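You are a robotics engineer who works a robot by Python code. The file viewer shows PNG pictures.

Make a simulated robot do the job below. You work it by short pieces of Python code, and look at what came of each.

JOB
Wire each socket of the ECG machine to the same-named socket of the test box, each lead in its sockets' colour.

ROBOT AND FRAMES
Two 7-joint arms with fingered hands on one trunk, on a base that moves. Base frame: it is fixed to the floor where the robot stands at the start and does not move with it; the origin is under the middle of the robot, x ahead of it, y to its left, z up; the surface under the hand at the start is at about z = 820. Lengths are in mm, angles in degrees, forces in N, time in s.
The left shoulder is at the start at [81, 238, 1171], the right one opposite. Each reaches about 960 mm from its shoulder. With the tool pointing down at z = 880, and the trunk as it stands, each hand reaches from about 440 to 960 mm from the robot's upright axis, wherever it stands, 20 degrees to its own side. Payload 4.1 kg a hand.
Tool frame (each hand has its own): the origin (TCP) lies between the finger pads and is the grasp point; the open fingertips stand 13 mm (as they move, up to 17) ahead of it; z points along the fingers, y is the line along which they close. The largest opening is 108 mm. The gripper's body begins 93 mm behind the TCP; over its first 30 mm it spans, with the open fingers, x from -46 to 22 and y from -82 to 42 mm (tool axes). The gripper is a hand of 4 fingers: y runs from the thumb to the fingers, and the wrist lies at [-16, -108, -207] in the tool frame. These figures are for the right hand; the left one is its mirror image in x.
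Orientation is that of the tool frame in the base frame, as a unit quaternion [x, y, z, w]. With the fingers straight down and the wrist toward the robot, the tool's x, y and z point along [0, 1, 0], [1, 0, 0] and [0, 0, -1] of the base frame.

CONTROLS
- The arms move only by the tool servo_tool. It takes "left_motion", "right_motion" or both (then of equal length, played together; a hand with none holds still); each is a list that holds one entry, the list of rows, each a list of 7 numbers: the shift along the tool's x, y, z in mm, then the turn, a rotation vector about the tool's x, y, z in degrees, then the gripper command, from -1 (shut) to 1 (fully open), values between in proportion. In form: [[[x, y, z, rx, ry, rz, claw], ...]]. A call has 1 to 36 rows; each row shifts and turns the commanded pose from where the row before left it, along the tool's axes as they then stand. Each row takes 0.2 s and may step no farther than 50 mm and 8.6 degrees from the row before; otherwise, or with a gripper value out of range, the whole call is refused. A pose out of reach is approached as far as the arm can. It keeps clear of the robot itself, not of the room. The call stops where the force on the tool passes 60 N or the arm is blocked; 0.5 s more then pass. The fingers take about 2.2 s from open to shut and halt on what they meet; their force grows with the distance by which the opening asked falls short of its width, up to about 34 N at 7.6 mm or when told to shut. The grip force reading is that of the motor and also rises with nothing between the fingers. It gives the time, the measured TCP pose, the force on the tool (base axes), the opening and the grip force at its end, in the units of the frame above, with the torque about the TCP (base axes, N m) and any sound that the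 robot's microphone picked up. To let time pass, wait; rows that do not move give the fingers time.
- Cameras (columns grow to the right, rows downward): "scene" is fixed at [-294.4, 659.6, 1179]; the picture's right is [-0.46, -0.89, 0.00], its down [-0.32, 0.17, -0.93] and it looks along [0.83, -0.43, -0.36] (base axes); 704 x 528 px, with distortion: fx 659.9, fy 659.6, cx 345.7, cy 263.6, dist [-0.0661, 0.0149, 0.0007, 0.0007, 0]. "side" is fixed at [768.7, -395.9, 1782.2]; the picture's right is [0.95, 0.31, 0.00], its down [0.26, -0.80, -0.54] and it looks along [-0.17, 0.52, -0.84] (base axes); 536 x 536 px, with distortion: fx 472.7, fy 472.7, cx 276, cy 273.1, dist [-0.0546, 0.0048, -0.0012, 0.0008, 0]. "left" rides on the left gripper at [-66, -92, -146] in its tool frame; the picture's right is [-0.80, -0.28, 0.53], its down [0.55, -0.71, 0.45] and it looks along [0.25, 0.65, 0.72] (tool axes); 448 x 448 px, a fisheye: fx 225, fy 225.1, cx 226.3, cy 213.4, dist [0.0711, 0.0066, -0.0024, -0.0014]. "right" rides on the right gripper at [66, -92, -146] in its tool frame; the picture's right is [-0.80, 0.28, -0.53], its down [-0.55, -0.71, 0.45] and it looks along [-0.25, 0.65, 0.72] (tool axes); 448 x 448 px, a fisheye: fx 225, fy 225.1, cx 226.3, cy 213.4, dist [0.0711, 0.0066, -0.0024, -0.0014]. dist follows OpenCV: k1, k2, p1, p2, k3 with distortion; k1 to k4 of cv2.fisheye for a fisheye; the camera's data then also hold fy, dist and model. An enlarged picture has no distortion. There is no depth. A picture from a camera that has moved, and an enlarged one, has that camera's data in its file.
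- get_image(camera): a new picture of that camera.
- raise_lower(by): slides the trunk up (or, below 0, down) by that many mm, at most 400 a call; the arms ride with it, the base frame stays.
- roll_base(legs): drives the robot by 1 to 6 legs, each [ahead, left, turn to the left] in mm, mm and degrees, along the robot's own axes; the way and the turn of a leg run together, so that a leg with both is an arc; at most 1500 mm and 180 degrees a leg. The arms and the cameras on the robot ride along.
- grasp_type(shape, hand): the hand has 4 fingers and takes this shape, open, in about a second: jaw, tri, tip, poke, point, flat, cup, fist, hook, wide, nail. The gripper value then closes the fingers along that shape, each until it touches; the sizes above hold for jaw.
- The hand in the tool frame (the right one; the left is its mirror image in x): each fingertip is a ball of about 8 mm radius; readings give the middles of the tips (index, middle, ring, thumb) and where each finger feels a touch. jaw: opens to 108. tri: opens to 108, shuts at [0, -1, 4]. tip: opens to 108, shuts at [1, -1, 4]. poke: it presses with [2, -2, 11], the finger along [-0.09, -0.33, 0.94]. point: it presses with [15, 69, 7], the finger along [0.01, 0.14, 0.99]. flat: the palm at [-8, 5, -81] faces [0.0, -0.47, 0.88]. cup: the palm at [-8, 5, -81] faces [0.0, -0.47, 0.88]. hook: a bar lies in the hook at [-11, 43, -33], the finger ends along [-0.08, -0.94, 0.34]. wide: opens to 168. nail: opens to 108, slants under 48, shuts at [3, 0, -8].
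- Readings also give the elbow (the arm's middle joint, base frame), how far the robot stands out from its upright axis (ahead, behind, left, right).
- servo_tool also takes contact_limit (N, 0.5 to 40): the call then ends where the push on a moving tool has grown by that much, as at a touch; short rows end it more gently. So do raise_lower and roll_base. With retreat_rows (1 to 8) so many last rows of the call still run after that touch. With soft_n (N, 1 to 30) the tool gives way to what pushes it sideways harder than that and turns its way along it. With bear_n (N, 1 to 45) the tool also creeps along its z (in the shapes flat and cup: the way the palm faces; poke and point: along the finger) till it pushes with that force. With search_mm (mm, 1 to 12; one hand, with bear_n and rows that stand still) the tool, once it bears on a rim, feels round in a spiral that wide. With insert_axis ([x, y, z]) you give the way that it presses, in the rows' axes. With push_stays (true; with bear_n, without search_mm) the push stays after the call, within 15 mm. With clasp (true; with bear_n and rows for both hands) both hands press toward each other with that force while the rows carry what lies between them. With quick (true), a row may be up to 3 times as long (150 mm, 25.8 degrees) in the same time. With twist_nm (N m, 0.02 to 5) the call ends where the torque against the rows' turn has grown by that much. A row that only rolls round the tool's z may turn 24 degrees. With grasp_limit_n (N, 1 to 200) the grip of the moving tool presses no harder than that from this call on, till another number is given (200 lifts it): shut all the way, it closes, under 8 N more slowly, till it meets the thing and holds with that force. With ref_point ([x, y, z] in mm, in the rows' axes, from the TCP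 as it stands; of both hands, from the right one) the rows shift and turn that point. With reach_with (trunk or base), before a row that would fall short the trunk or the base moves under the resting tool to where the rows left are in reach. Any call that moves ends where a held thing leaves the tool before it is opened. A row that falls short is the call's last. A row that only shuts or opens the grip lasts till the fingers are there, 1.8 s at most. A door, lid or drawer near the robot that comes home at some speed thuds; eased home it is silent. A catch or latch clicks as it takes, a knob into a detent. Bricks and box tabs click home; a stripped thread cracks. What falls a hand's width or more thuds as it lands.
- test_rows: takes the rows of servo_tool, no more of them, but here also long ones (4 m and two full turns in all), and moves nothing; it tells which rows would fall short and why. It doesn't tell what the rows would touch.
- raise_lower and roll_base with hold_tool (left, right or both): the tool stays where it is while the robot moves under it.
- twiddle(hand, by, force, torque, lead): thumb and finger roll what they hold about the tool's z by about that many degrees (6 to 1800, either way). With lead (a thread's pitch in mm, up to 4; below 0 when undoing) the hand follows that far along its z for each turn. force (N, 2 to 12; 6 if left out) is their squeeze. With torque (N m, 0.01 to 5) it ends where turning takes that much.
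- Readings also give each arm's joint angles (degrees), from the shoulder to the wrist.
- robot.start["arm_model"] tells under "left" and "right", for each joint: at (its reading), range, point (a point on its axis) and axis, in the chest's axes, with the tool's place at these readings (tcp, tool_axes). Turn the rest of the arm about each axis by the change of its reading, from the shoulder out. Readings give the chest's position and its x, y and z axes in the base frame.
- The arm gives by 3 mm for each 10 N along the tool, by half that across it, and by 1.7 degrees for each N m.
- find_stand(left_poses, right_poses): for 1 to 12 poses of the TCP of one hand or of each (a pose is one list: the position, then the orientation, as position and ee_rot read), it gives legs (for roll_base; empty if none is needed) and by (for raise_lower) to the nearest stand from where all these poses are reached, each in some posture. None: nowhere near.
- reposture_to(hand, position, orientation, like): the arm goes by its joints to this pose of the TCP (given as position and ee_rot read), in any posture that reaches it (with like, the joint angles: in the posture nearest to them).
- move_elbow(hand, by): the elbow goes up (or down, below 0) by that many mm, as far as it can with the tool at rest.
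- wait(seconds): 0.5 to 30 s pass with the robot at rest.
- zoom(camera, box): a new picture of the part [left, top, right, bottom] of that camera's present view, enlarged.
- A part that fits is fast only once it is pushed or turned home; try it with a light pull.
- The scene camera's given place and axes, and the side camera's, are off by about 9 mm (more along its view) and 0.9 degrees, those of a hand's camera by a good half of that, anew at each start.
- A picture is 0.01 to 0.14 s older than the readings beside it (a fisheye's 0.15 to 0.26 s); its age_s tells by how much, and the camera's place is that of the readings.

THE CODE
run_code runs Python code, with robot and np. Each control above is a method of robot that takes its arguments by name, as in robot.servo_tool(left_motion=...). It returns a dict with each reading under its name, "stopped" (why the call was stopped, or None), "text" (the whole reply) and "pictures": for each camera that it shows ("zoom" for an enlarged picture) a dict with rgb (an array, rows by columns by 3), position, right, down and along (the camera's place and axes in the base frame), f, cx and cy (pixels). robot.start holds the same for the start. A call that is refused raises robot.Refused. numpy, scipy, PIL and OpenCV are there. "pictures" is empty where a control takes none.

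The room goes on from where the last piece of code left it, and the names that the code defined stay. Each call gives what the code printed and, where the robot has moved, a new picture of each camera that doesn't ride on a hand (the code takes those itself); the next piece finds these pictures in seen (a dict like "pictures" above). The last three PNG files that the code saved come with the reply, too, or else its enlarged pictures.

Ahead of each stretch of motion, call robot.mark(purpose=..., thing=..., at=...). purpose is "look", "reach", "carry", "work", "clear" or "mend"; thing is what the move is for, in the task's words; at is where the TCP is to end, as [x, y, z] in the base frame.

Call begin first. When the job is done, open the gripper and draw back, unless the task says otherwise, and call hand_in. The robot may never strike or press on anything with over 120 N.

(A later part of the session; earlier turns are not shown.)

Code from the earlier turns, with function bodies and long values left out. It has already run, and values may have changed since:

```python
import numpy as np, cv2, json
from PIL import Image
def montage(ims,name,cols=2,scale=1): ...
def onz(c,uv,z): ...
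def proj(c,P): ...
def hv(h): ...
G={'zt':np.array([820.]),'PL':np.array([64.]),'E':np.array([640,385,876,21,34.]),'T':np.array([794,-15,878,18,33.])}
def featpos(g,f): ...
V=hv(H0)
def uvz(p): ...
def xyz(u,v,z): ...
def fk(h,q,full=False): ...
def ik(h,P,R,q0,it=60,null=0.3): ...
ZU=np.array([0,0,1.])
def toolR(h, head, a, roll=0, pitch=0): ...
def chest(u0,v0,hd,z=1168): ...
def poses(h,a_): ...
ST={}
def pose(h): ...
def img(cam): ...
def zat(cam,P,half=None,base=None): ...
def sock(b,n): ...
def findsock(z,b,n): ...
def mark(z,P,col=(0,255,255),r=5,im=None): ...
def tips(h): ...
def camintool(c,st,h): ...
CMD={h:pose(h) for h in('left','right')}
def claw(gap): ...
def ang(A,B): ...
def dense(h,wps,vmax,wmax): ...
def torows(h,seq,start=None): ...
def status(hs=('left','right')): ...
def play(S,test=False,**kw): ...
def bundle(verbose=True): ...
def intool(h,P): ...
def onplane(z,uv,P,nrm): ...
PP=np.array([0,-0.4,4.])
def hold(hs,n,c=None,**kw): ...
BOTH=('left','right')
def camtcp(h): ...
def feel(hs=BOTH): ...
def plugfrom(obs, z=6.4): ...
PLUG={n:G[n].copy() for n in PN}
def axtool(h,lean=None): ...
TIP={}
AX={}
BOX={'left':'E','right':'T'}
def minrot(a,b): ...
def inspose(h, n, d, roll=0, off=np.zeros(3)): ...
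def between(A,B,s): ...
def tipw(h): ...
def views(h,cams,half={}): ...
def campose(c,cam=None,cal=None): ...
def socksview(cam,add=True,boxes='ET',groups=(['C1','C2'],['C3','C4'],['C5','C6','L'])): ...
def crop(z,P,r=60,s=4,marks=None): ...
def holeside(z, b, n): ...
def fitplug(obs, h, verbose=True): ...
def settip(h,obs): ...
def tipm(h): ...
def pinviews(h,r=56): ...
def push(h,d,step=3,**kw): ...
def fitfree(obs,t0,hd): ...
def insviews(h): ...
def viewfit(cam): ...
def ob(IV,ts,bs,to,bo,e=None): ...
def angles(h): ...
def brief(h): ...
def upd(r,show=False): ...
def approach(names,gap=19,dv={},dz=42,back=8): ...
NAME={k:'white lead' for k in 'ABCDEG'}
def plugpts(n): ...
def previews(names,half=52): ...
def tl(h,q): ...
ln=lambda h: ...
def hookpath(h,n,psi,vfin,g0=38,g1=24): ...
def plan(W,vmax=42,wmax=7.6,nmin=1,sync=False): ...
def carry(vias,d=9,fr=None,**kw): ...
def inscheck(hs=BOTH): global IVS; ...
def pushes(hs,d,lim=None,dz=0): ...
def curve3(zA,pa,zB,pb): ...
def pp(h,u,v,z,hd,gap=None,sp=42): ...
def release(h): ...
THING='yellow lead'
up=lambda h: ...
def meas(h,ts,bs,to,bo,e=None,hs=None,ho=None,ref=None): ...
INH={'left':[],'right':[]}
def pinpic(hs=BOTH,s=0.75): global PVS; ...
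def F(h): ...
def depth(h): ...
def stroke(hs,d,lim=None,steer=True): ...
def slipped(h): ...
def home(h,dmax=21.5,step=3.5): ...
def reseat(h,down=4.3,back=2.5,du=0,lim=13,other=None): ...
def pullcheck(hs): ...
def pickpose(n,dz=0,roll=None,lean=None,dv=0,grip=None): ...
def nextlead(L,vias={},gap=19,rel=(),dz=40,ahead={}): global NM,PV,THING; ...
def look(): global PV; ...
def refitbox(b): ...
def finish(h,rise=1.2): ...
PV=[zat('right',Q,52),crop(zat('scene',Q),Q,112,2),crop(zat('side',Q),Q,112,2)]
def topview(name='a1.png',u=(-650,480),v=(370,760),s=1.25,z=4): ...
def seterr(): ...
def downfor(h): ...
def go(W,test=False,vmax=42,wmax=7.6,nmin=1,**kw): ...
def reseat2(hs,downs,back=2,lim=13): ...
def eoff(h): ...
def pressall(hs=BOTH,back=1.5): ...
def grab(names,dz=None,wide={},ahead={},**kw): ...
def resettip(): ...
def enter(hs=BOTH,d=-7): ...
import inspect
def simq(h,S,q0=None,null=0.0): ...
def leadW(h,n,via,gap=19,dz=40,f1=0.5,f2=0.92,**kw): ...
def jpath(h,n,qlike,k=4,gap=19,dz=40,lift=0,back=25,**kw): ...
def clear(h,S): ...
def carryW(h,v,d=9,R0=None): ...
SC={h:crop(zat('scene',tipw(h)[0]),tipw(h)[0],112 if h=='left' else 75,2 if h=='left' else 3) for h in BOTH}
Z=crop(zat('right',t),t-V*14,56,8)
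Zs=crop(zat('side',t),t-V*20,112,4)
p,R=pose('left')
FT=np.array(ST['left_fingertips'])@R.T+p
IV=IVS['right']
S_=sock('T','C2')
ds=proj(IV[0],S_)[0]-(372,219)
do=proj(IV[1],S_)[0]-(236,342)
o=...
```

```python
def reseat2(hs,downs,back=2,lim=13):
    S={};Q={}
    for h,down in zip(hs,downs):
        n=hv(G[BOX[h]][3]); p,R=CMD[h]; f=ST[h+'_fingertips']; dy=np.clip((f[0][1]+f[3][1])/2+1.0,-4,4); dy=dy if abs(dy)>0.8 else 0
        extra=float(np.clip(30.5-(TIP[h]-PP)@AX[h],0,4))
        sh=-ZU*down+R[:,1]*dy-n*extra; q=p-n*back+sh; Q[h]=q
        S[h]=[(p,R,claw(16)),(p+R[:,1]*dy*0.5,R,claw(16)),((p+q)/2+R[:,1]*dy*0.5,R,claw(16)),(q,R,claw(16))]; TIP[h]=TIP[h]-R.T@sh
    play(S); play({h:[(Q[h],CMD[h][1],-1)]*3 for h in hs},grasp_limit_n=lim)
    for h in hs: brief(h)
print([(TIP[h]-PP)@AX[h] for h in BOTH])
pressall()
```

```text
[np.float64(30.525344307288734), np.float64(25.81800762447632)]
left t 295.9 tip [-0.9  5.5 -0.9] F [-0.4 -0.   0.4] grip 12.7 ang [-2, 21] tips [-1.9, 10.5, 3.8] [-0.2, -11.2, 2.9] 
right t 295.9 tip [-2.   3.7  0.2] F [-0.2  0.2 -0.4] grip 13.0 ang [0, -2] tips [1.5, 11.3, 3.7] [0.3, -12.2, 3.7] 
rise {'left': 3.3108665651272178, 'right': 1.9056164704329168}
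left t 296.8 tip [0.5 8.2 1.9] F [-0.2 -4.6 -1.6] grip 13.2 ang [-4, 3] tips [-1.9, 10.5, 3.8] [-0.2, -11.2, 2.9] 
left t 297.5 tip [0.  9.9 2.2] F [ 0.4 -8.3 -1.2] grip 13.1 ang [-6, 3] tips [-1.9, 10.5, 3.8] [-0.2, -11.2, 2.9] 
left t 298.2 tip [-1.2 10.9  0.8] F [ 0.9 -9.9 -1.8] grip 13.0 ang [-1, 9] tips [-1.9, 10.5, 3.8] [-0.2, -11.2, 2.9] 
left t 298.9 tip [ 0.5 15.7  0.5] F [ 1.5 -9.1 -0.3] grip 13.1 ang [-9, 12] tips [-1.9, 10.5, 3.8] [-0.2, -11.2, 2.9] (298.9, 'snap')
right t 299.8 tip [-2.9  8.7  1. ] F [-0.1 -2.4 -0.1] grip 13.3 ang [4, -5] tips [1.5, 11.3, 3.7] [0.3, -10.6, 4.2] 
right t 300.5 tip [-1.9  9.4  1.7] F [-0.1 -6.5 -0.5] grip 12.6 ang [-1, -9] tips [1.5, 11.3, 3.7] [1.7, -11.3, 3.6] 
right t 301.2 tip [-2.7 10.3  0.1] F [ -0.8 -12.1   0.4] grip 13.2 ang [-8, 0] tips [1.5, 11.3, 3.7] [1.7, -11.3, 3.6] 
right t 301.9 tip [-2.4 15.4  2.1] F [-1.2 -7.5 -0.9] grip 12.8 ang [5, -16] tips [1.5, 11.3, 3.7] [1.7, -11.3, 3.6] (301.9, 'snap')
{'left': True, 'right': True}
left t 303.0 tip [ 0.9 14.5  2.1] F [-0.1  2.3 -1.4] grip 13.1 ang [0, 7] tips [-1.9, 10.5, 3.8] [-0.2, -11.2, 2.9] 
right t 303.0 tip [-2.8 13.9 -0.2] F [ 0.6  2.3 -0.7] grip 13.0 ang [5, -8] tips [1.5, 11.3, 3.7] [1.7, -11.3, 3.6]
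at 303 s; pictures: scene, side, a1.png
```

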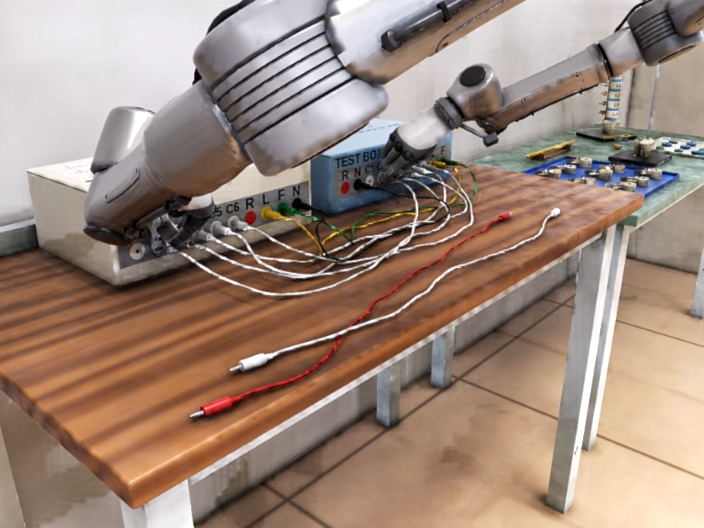

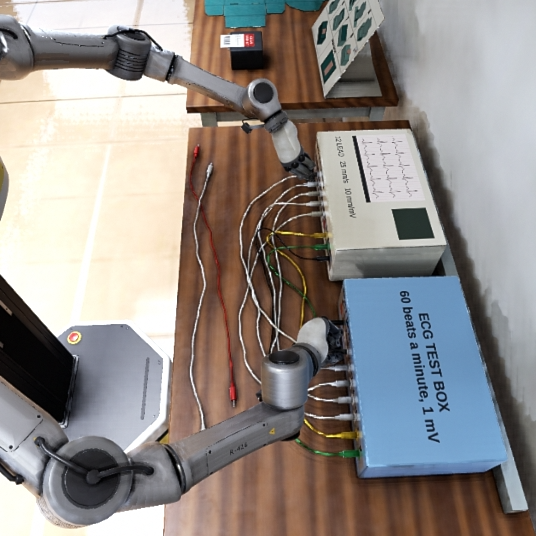

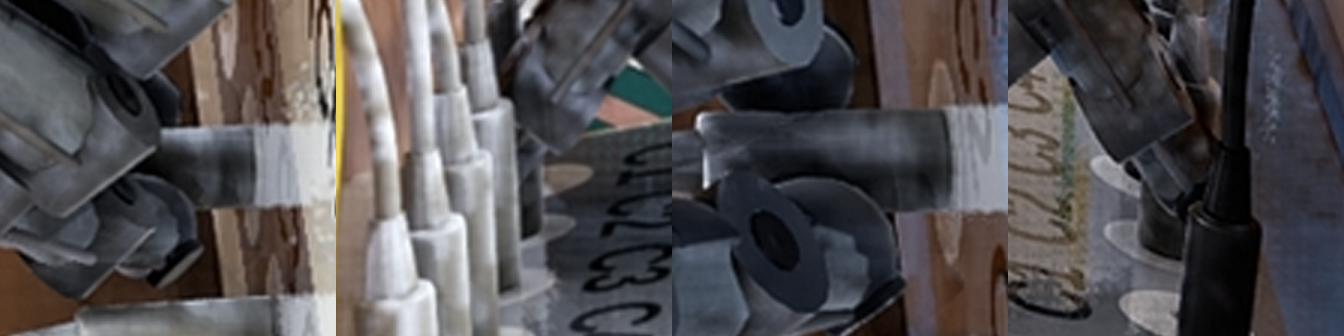

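```python
def tst(S): return robot.test_rows(**{h+'_motion':[torows(h,S[h])] for h in S})['text'].split('\n')[0][:200]
CP=np.array(ST['chest position']); CA=np.array(ST['chest axes']).T
status()
Wl=jpath('left','Bl',[45,65,-100,115,0,-85,85],lift=5)
Wr=leadW('right','Br',(-310,610,120),f1=0.55)
S=plan({'left':Wl,'right':Wr}); print(len(S['left']),tst(S))
clear('left',S['left'][::2]); print(simq('left',S['left'])[::2].round()); print(simq('right',S['right'])[::2].round())
topview('a2.png')
```

```text
left uvz [254.1 718.7  53.4] err [ 0.3 -1.7 -1.2] rot [ 0.  -0.2  0.1] F [-0.1  2.3 -1.4] gap 5.3 grip 13.1 q [ 36  52 -53  59 -50  34  48] elbow [418. 275. 322.]
right uvz [-253.3  728.4   54.4] err [-1.5 -0.7  0.2] rot [-0.1 -0.3 -0. ] F [ 0.6  2.3 -0.7] gap 5.2 grip 13.0 q [ 48  45 -72  65 -53  20  59] elbow [-534.  338.  336.]
17 every row is in reach
[254. 720.  63.] minz 54.0 maxv [254. 727.  54.] toolz [ 0.   0.6 -0.8]
[251. 709.  86.] minz 77.0 maxv [251. 717.  77.] toolz [ 0.   0.7 -0.8]
[217. 688. 101.] minz 93.0 maxv [194. 698. 102.] toolz [ 0.1  0.7 -0.7]
[211. 667. 103.] minz 94.0 maxv [191. 682. 105.] toolz [ 0.2  0.7 -0.7]
[226. 628.  92.] minz 83.0 maxv [210. 648.  95.] toolz [ 0.3  0.6 -0.8]
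[254. 575.  78.] minz 69.0 maxv [243. 598.  79.] toolz [ 0.5  0.4 -0.8]
[294. 504.  75.] minz 65.0 maxv [263. 529. 179.] toolz [ 0.6  0.3 -0.8]
[326. 447.  75.] minz 67.0 maxv [293. 484. 175.] toolz [ 0.7  0.1 -0.7]
[326. 447.  51.] minz 42.0 maxv [293. 484. 150.] toolz [ 0.7  0.1 -0.7]
[[  37.   53.  -53.   60.  -51.   34.   48.    0.]
 [  36.   56.  -54.   67.  -52.   30.   54.    0.]
 [  35.   61.  -61.   82.  -58.    7.   74.    0.]
 [  53.   67.  -93.   92.  -49.  -21.   89.    0.]
 [  55.   68. -102.  103.  -32.  -40.   84.    0.]
 [  53.   69. -105.  112.  -21.  -58.   81.    0.]
 [  50.   72. -107.  122.  -15.  -74.   81.    0.]
 [  47.   72. -108.  128.   -8.  -88.   82.    0.]
 [  46.   70. -108.  124.   -9.  -87.   83.    0.]]
[[  49.   45.  -72.   66.  -53.   20.   60.    0.]
 [  54.   49.  -79.   72.  -56.   13.   72.    0.]
 [  82.   50. -125.   86.  -47.  -19.  100.    0.]
 [  91.   48. -141.  102.  -23.  -41.   95.    0.]
 [  93.   47. -144.  114.   -9.  -58.   94.    0.]
 [  89.   47. -144.  123.   -1.  -75.   98.    0.]
 [  82.   46. -142.  128.    7.  -90.  106.    0.]
 [  78.   46. -141.  128.   10.  -96.  110.    0.]
 [  75.   45. -140.  127.   12.  -98.  112.    0.]]
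at 303 s; pictures: scene, side, a2.png
```

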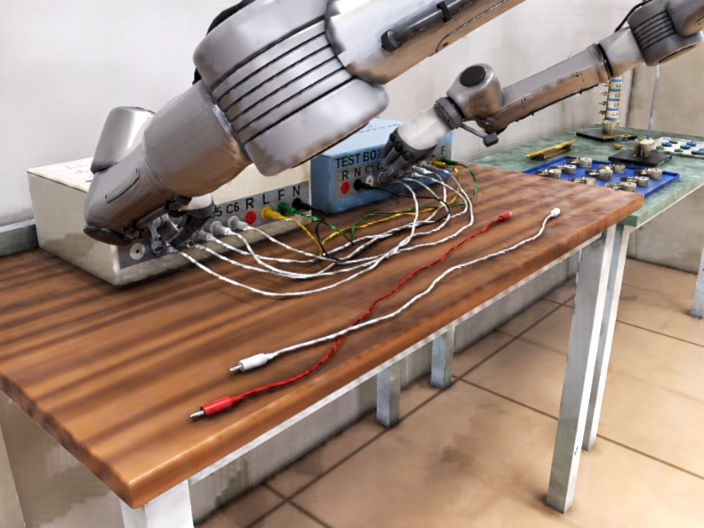

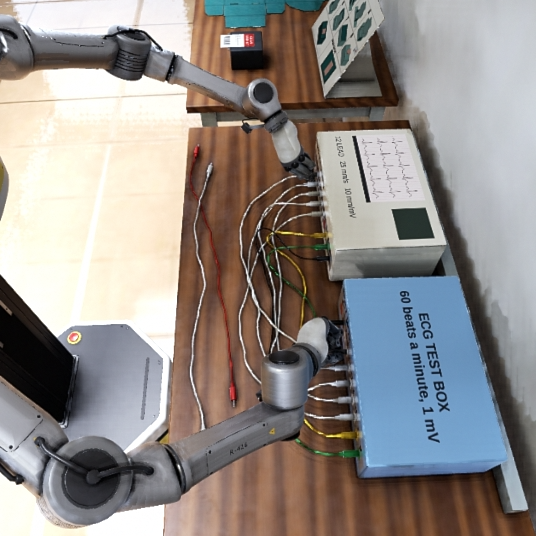

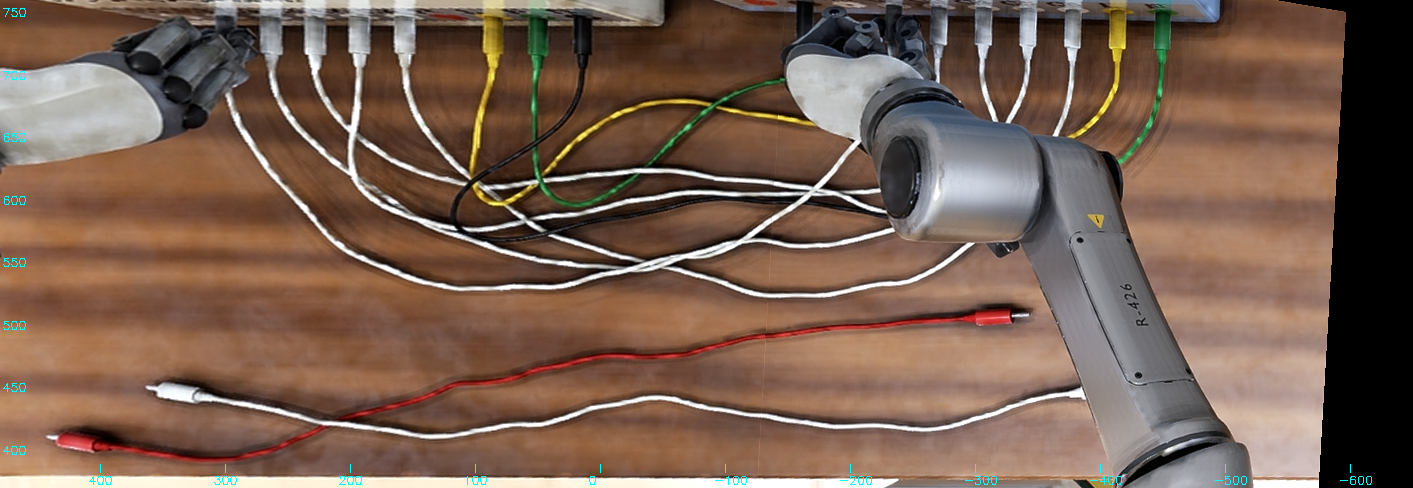

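```python
def letgo(rel=BOTH):
    robot.mark(purpose='clear',thing=THING,at=(CMD[rel[0]][0]+ZU*27-V*10).round().tolist())
    play({h:[(CMD[h][0]+hv(G[BOX[h]][3])*1.2,CMD[h][1],claw(16.5))]*4 for h in rel})
letgo()
NM={'left':'Bl','right':'Br'}; THING=NAME['B']
S=plan({'left':jpath('left','Bl',[45,65,-100,115,0,-85,85],lift=15),'right':leadW('right','Br',(-310,610,120),f1=0.55)})
t=tst(S); print(t)
if 'every row' in t:
    robot.mark(purpose='reach',thing=THING,at=pickpose('Bl')[0].round().tolist())
    r=play(S); print(r.get('stopped')); status(); look()
```

```text
every row is in reach
None
left uvz [326.4 444.3  50.1] err [-0.1 -2.3 -0.5] rot [-0.  -0.4 -0. ] F [0.1 0.9 0.3] gap 16.5 grip 0.0 q [  45   70 -108  124  -10  -87   83] elbow [482. 240. 411.]
right uvz [-395.5  447.3   50.2] err [-1.6 -2.  -0.4] rot [0.2 0.1 0. ] F [-0.1 -0.8 -0.8] gap 19.3 grip 0.1 q [  60   53 -122  127    3 -102   95] elbow [-568.  342.  401.]
at 308 s; pictures: scene, side, a1.png
```

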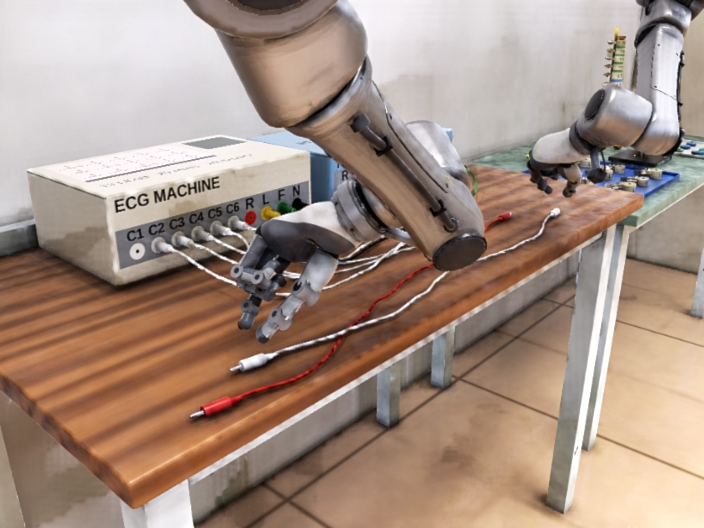

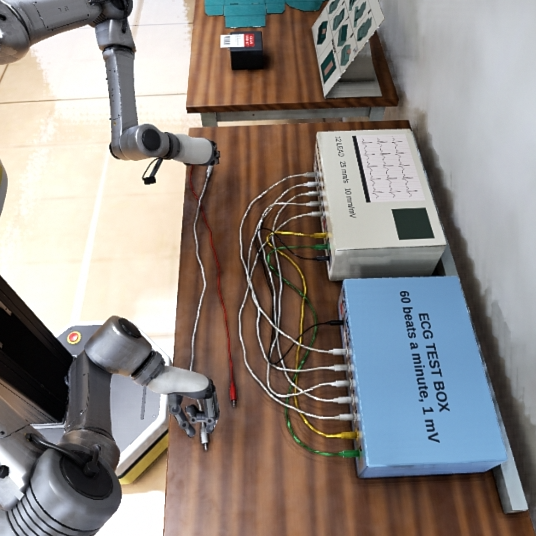

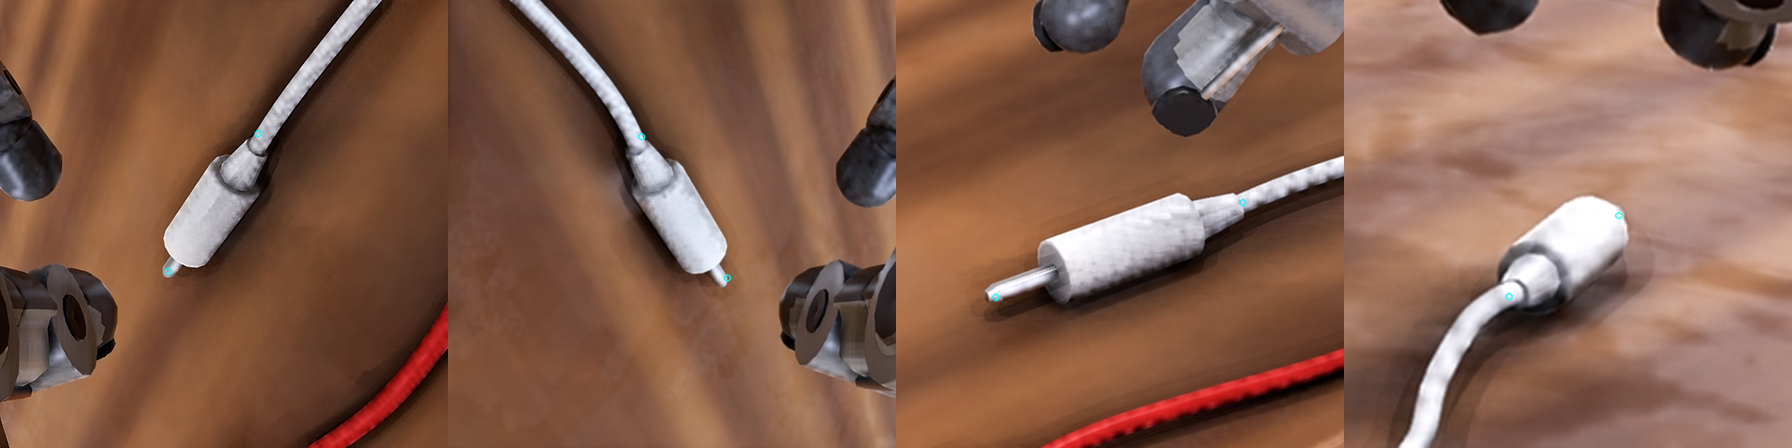

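```python
print([uvz(plugpts(n)[0]) for n in NM.values()])
a=plugfrom([(PV[0],(167,274),(257,146))]); b=plugfrom([(PV[2],(93,295),(344,205))])
c=plugfrom([(PV[1],(276,284),(193,147))])
PLUG['Bl']=plugfrom([(PV[0],(167,274),(257,146)),(PV[2],(93,295),(344,205))])
PLUG['Br']=plugfrom([(PV[1],(276,284),(193,147)),(PV[3],None,(172,292))])
refitbox('T'); refitbox('E')
CUR={'left':'C1','right':'C1'}; resettip()
VI={'left':[(312,462,50,0.08),(285,550,85,0.45),(286,640,78,0.85),(288,682,62,1)],'right':[(-372,465,55,0.08),(-275,555,100,0.45),(-222,645,92,0.85),(-221,690,65,1)]}
S=plan({h:carryW(h,VI[h]) for h in BOTH}); print(tst(S)); print(simq('left',S['left'])[::2].round()); print(simq('right',S['right'])[::2].round())
P,R=inspose('left','C1',-16); print(ik('left',CA.T@(P-CP),CA.T@R,simq('left',S['left'])[-1][:7],null=0))
```

```text
[array([358.9, 450.8,   6.4]), array([-426.3,  453. ,    6.4])]
plug [360.5 451.    6.4] 79.9 res 0.4
plug [359.4 452.    6.4] 80.1 res 0.1
plug [-427.5  451.7    6.4] -82.4 res 0.4
plug [360.2 451.1   6.4] 80.0 res 0.6
plug [-427.7  451.8    6.4] -83.1 res 0.5
scene 
too few
scene EC1:-0.1,-0.0
too few
every row is in reach
[[  46.   69. -108.  123.  -12.  -84.   81.    0.]
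 [  51.   72. -110.  120.  -18.  -70.   75.    0.]
 [  55.   75. -110.  115.  -25.  -51.   71.    0.]
 [  55.   76. -105.  104.  -40.  -28.   77.    0.]
 [  25.   68.  -53.   87.  -71.   11.   81.    0.]
 [  25.   55.  -39.   67.  -59.   37.   48.    0.]
 [  29.   51.  -39.   58.  -57.   42.   42.    0.]]
[[  62.   52. -122.  126.    1. -100.   93.    0.]
 [  68.   50. -124.  125.   -3.  -90.   85.    0.]
 [  75.   50. -125.  122.   -7.  -75.   78.    0.]
 [  78.   50. -126.  114.  -14.  -56.   74.    0.]
 [  78.   50. -123.  102.  -26.  -34.   75.    0.]
 [  59.   50.  -93.   80.  -54.    1.   77.    0.]
 [  53.   46.  -81.   72.  -55.   11.   69.    0.]]
(array([ 32.9,  48. , -39.5,  51.5, -56.1,  44.2,  39.4]), np.float64(5.35924892564062e-16), np.float64(49.52314017935221))
at 308 s; pictures: scene, side, 1230_zoom.png, 1232_zoom.png
```

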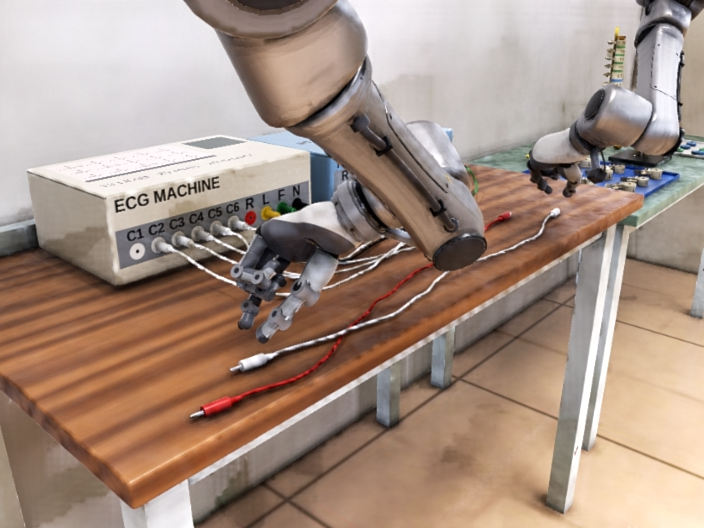

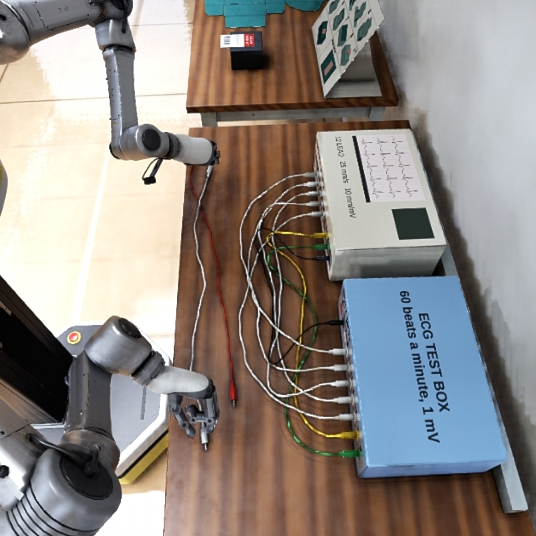

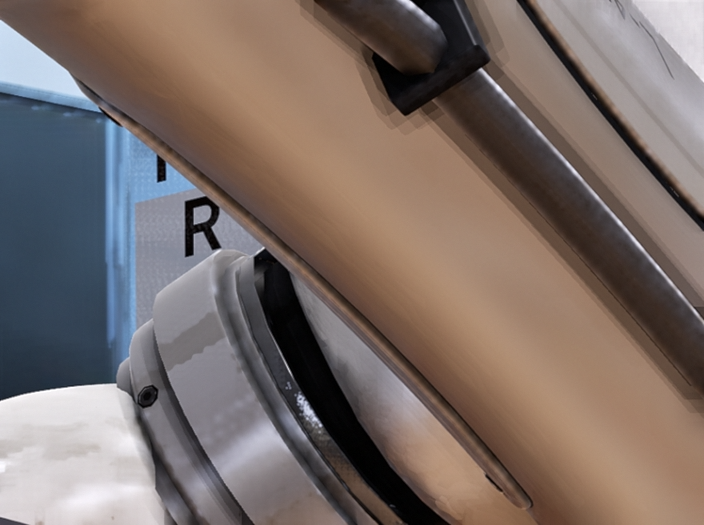

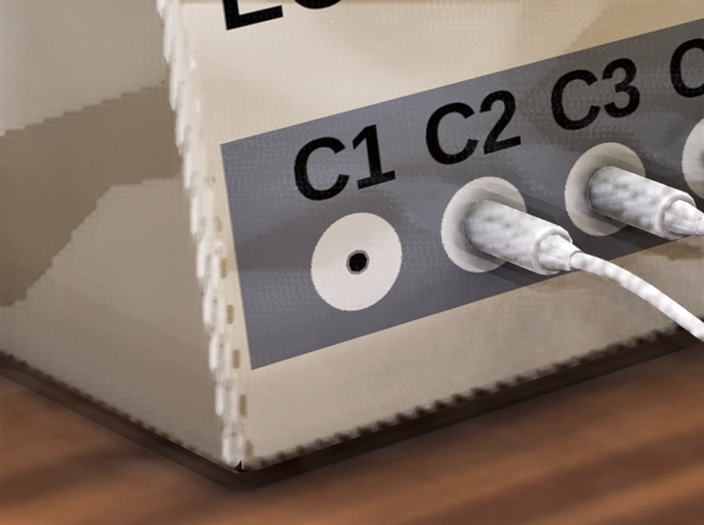

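```python
VI={'left':[(312,462,50,0.08),(280,550,85,0.45),(284,640,78,0.85,28),(288,682,62,1,28)],'right':[(-372,465,55,0.08),(-275,555,100,0.45),(-222,645,92,0.85,28),(-221,690,65,1,28)]}
seterr(); resettip()
ok=grab(NM,wide={'left':23}); print(ok)
if ok:
    r=carry(VI,grasp_limit_n=3.3); print(r.get('stopped'))
    if not r.get('stopped'): inscheck()
```

```text
ERR [[1.5, -2.6, 0.5], [-2.4, -2.0, 0.0]]
down [('left', [0.6, -1.6, 8.1], [-3.3, -0.3, 1.8]), ('right', [-0.1, 0.6, 3.5], [-0.3, 2.4, 1.1])]
up [('left', 3.4, [32, 26], [-0.7, 10.5, 4.6], [0.2, -12.3, 2.8]), ('right', 3.1, [19, 20], [0.7, 9.9, 5.2], [0.7, -12.7, 3.6])]
True
left uvz [288.2 698.8  55.5] err [ 0.2 -0.1 -1.3] rot [-0.  -0.2 -0.2] F [ 0.6 -0.3  0. ] gap 11.2 grip 3.5 q [ 28  50 -36  58 -60  43  42] elbow [419. 240. 290.]
right uvz [-219.2  705.1   60. ] err [-0.3 -1.2  0.5] rot [-0.1 -0.1  0.1] F [0.  0.4 0.1] gap 4.0 grip 3.4 q [ 54  47 -85  73 -46   8  62] elbow [-535.  351.  367.]
[[24, 21], [15, 22]]
None
right 
left
at 318 s; pictures: scene, side, a1.png
```

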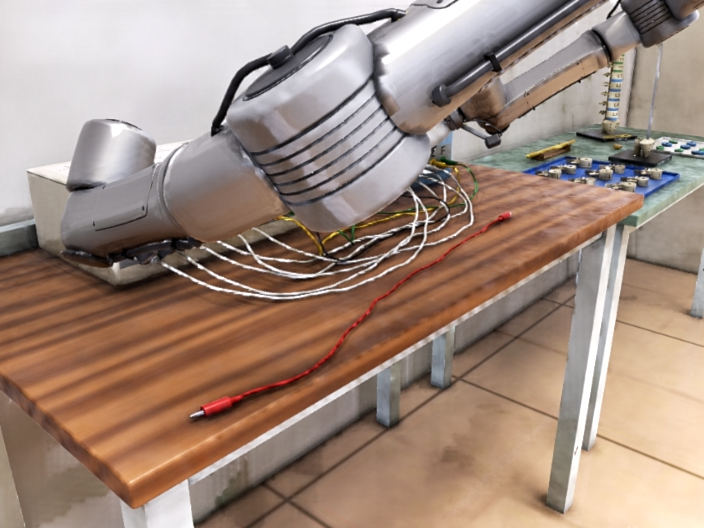

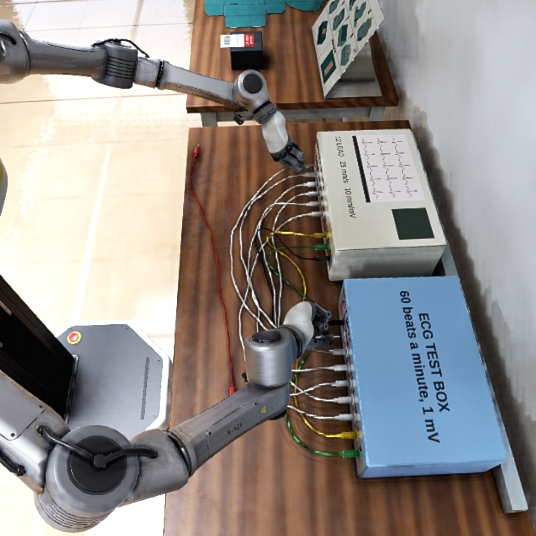

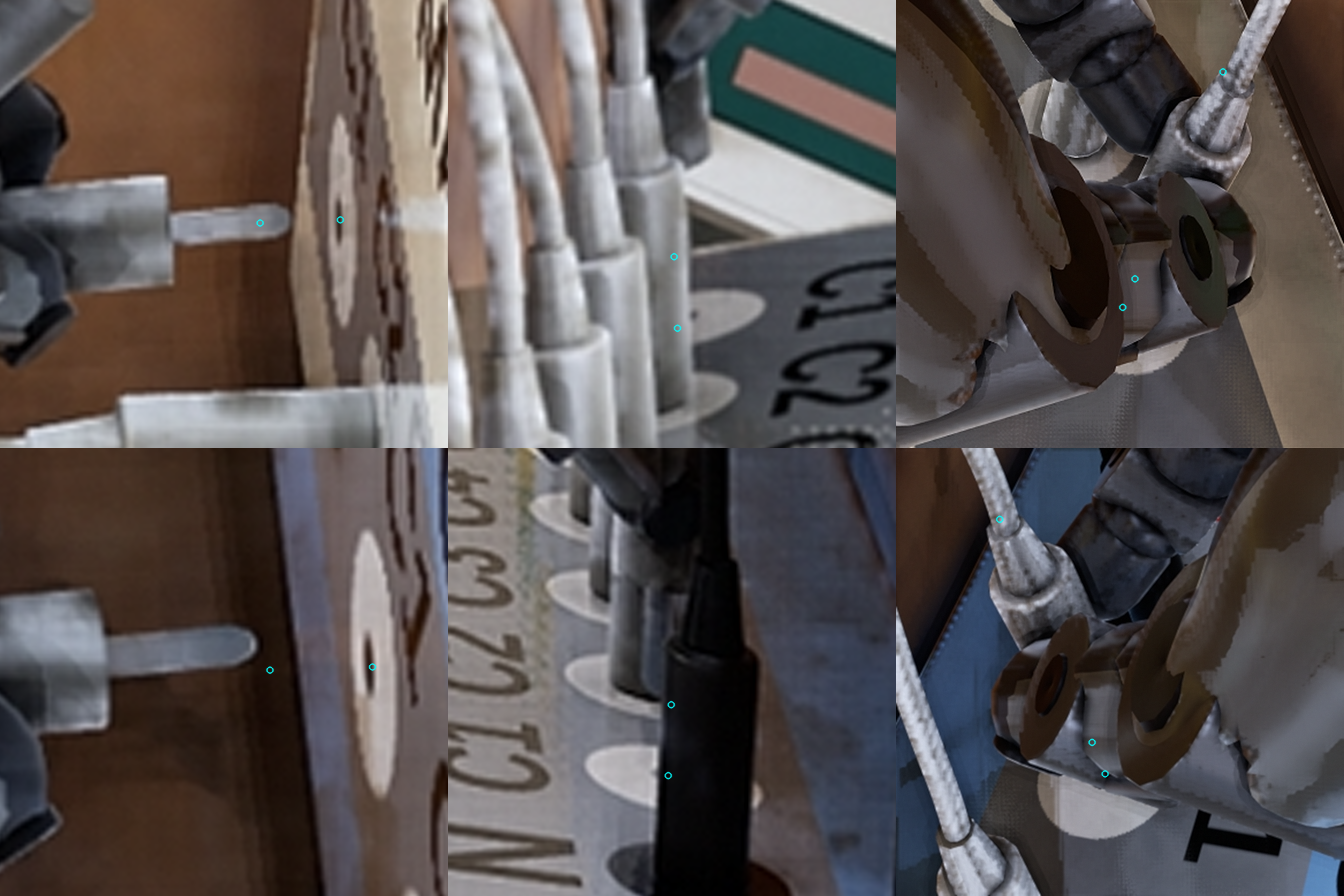

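```python
ZZ={}
for h in BOTH:
    o='left' if h=='right' else 'right'; t=tipw(h)[0]; ZZ[h]=crop(zat(o,t),t-V*4,56,8)
g=lambda Z: dict(Z,rgb=np.clip((Z['rgb']/255.)**0.6*255,0,255).astype(np.uint8))
montage([mark(g(ZZ[h]),np.r_[tipw(h),[sock(BOX[h],'C1'),sock(BOX[h],'C2'),tipw(h)[0]-V*14]],r=4) for h in BOTH],'a1.png',2)
for h in BOTH: print(proj(ZZ[h],np.r_[tipw(h),[sock(BOX[h],'C1'),sock(BOX[h],'C2'),tipw(h)[0]-V*14]]), np.linalg.norm(np.diff(proj(ZZ[h],np.array([tipw(h)[0],tipw(h)[0]+ZU])),axis=0)))
```

```text
[[ 451.1  512.5]
 [ 408.1 -378.6]
 [ 458.   655.4]
 [ 396.2  822.9]
 [ 440.   284. ]] 15.264329177572035
[[ 445.5  512.5]
 [ 482.7 -374.3]
 [ 439.5  654.2]
 [ 392.2  468.8]
 [ 454.5  283.8]] 15.543797878350572
at 318 s; pictures: a1.png
```

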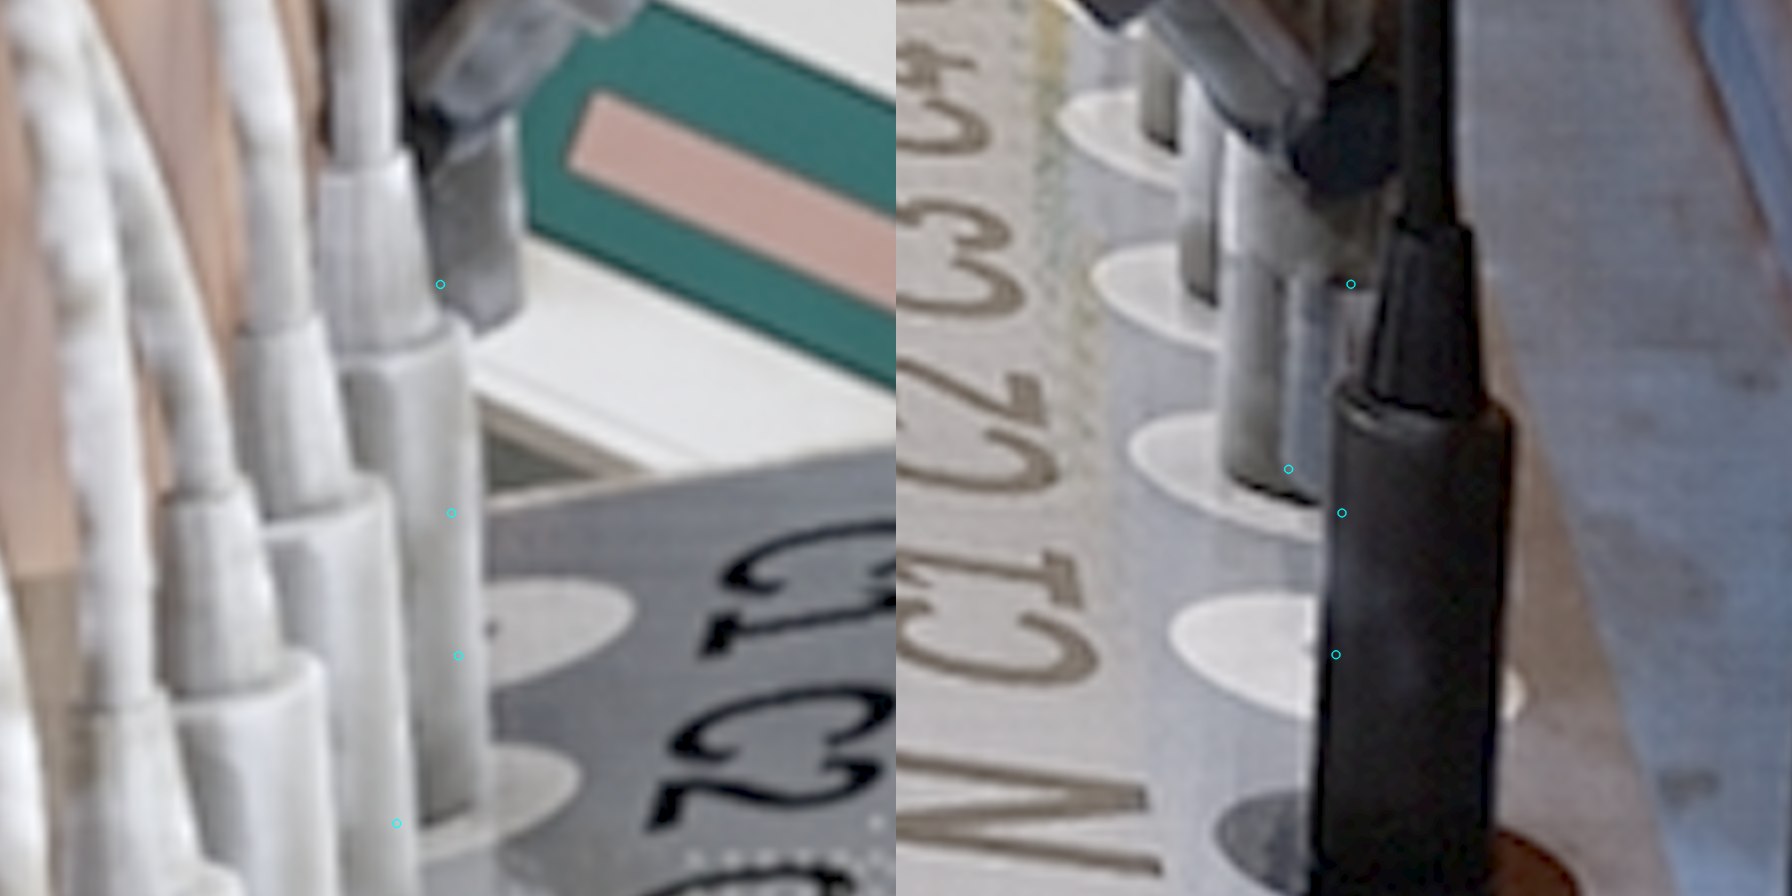

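```python
meas('left',(291,220),(170,230),None,(216,158),(342,90),hs=(339,221),ho=(233,316))
meas('right',(259,197),(104,210),(208,244),(212,129),(109,82),hs=(369,219),ho=(225,331))
```

```text
left tip-plan uvz [ 1.3  3.8 -0.8] yaw,pitch [0.7 2.3] res 0.9
  tip to hole uvz [ 1.3 -5.2 -0.8]
  TIP [20.7 -1.8 29.2] AX [75.9 -1.8 65.1]
right tip-plan uvz [ 0.9 -1.3  2.9] yaw,pitch [3.7 0.3] res 2.0
  tip to hole uvz [  1.1 -10.3   2.9]
  TIP [-19.5  -1.4  25.5] AX [-75.4   2.5  65.7]
at 318 s; pictures: none, as the robot has not moved
```

```python
enter(d=-7); pinpic()
```

```text
STOPPED: stopped in row 6 (left hand): the held thing left the tool; the commanded pose is now the measured one
left t 319.7 tip [-0.5  6.8 -1.2] F [-1.1  0.4 -0.1] grip 0.5 ang [None, None] tips [-0.8, 8.0, 5.2] [-0.5, -8.0, 2.9] 
right t 319.7 tip [-3.6  4.1 -0.9] F [ 0.3 -1.9  0.5] grip 2.9 ang [24, 17] tips [0.8, 9.7, 4.1] [0.4, -12.1, 3.9]
at 320 s; pictures: scene, side, a1.png
```

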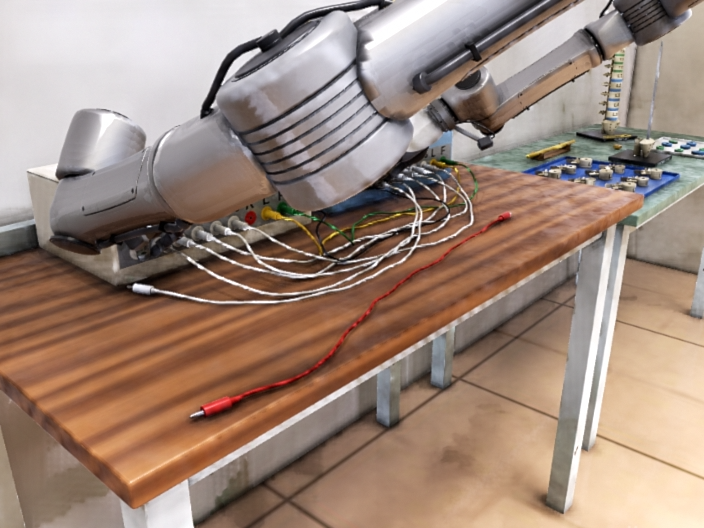

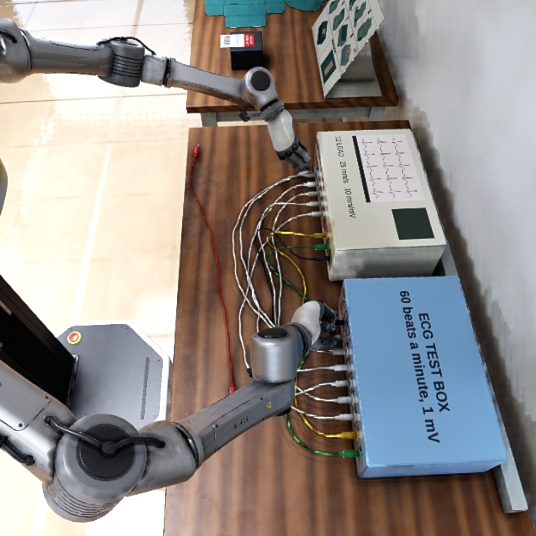

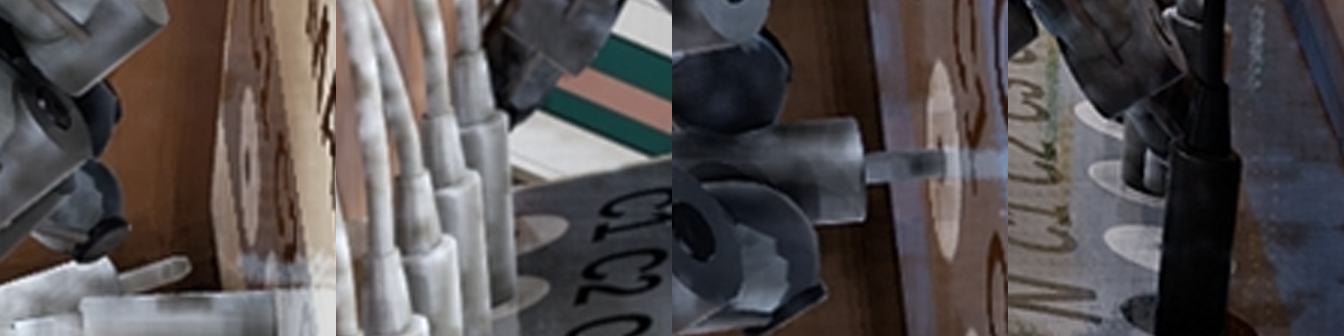

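```python
robot.mark(purpose='work',thing=THING+' into C1',at=inspose('right','C1',-14)[0].round().tolist())
pressall(['right'])
P0=xyz(297,705,6)
DV=[crop(zat('scene',P0),P0,224,1),crop(zat('side',P0),P0,112,2),zat('left',P0,52)]
montage(DV,'a2.png',3)
```

```text
right t 323.9 tip [-3.1  1.2 -0.7] F [ 0.6 -1.3  0.4] grip 13.1 ang [-1, 6] tips [0.3, 10.0, 4.3] [0.3, -12.4, 3.2] 
rise {'right': 2.3758692827130874}
right t 325.0 tip [-2.1  7.   2. ] F [ 0.3 -3.2 -1.3] grip 12.5 ang [5, -1] tips [0.3, 10.0, 4.3] [0.3, -12.4, 3.2] 
right t 325.9 tip [-2.9  8.4  1.5] F [ 1.3 -6.9 -0.5] grip 12.8 ang [9, 1] tips [0.3, 10.0, 4.3] [0.3, -12.4, 3.2] 
right t 327.0 tip [-2.3 11.4 -0.4] F [ 0.2 -9.2  0.7] grip 13.2 ang [3, 0] tips [0.3, 10.0, 4.3] [0.3, -12.4, 3.2] 
right t 328.0 tip [-3.  13.6  0. ] F [ 1.2 -8.2  0.6] grip 12.7 ang [-5, 8] tips [0.3, 10.0, 4.3] [0.3, -12.4, 3.2] (328.0, 'snap')
{'right': True}
right t 329.3 tip [-2.8 13.3  2.1] F [ 0.7  4.3 -0.2] grip 13.5 ang [-2, -1] tips [0.3, 10.0, 4.3] [0.3, -12.4, 3.2]
at 331 s; pictures: scene, side, a1.png, a2.png
```

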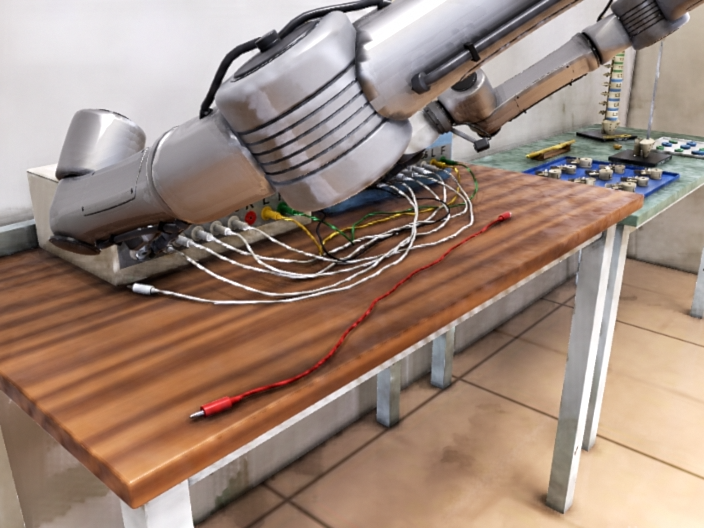

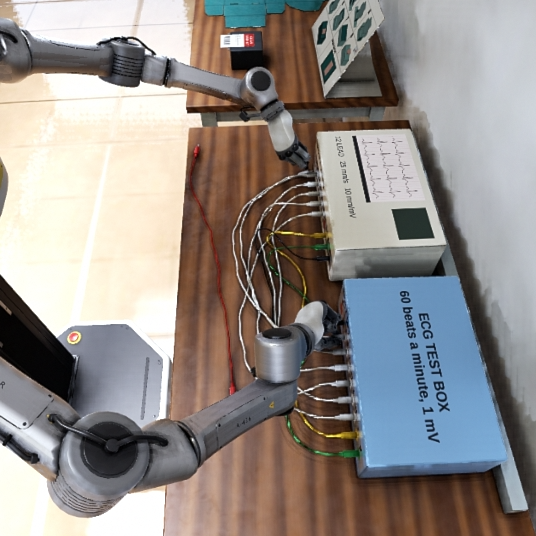

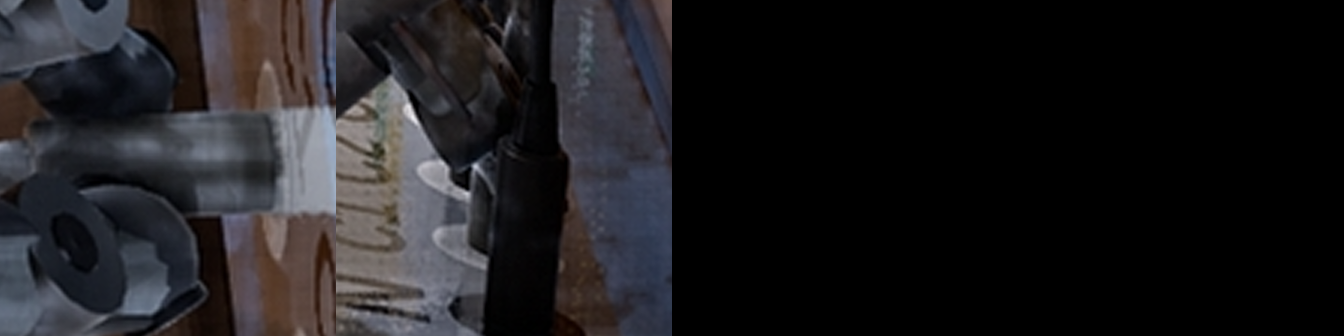

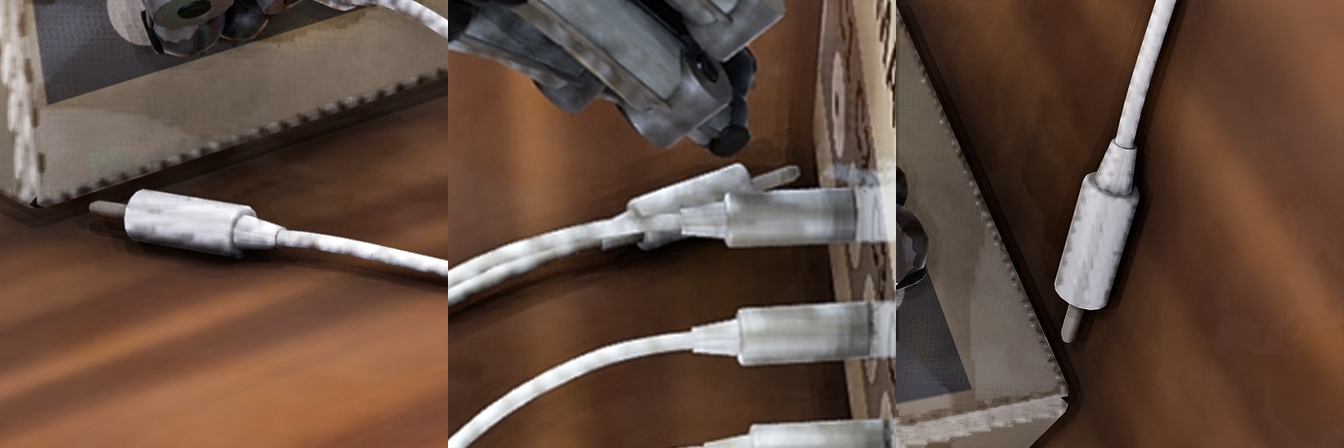

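```python
plugfrom([(DV[0],(90,207),(279,238))]); plugfrom([(DV[2],(172,341),(230,142))])
PLUG['Bl']=plugfrom([(DV[0],(90,207),(279,238)),(DV[1],(352,172),None),(DV[2],(172,341),(230,142))])
P,R=pickpose('Bl',0.3); print(uvz(P)); status()
for nm,pt in dict(idx=[0,17.5,4],idxmid=[0,32,-30],idxk=[0,42,-65],knuck=[0,42,-93],mid=[9,-3,-57],ring=[27,-5,-66],th=[0,-18,3],thmid=[0,-40,-40],cam=[-66,-92,-146],wrist=[16,-108,-207]).items(): print(nm,uvz(P+R@np.array(pt)))
print(uvz(sock('E','C2')),uvz(sock('E','C1')))
```

```text
plug [312.3 736.3   6.4] 20.8 res 0.2
plug [313.  736.    6.4] 21.7 res 0.0
plug [312.4 736.2   6.4] 20.9 res 0.7
[300.3 705.8  10.9]
left uvz [286.7 709.2  58.5] err [ 0.   0.4 -0.3] rot [-0.1 -0.1  0.1] F [-0.6 -0.2  0. ] gap 0.1 grip 4.8 q [ 32  49 -38  54 -60  46  44] elbow [412. 261. 297.]
right uvz [-221.   727.2   52.8] err [-1.2  1.6  0.1] rot [-0.2  0.1 -0.1] F [ 0.7  4.3 -0.2] gap 6.4 grip 13.5 q [ 56  44 -86  69 -45   7  64] elbow [-514.  361.  366.]
idx [284.9 714.6   7.9]
idxmid [263.3 698.5  33.2]
idxk [245.6 680.2  59.2]
knuck [238.9 662.7  80. ]
mid [291.9 675.4  59.3]
ring [296.4 681.5  78. ]
th [317.9 701.3   8.6]
thmid [328.1 666.5  40.6]
cam [333.8 535.9  75.2]
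wrist [355.9 549.  175.4]
[254.2 739.1  50.4] [288.2 739.2  50.4]
at 331 s; pictures: none, as the robot has not moved
```

```python
p,R=pose('left')
K=[crop(zat('side',p+ZU*25-V*20),p+ZU*25-V*20,224,2),zat('right',p+ZU*20-V*20,37)]
K[1]=crop(K[1],p+ZU*20-V*20,224,2)
grid=np.array([[x,y,z] for x in (0,19) for y in (20,40) for z in (-20,-40,-60)])
out=[]
for c in K:
    im=np.clip((c['rgb']/255.)**0.7*255,0,255).astype(np.uint8).copy()
    for g_,m in zip(grid,proj(c,p+grid@R.T)):
        col=(0,255,255) if g_[0]==0 else (255,255,0)
        cv2.circle(im,tuple(int(a) for a in m),4,col,1); cv2.putText(im,f'{g_[1]},{g_[2]}',(int(m[0])+5,int(m[1])),0,0.45,col,1)
    out.append(im)
Image.fromarray(np.hstack(out)).save('a1.png')
```

```text
at 333 s; pictures: a1.png
```

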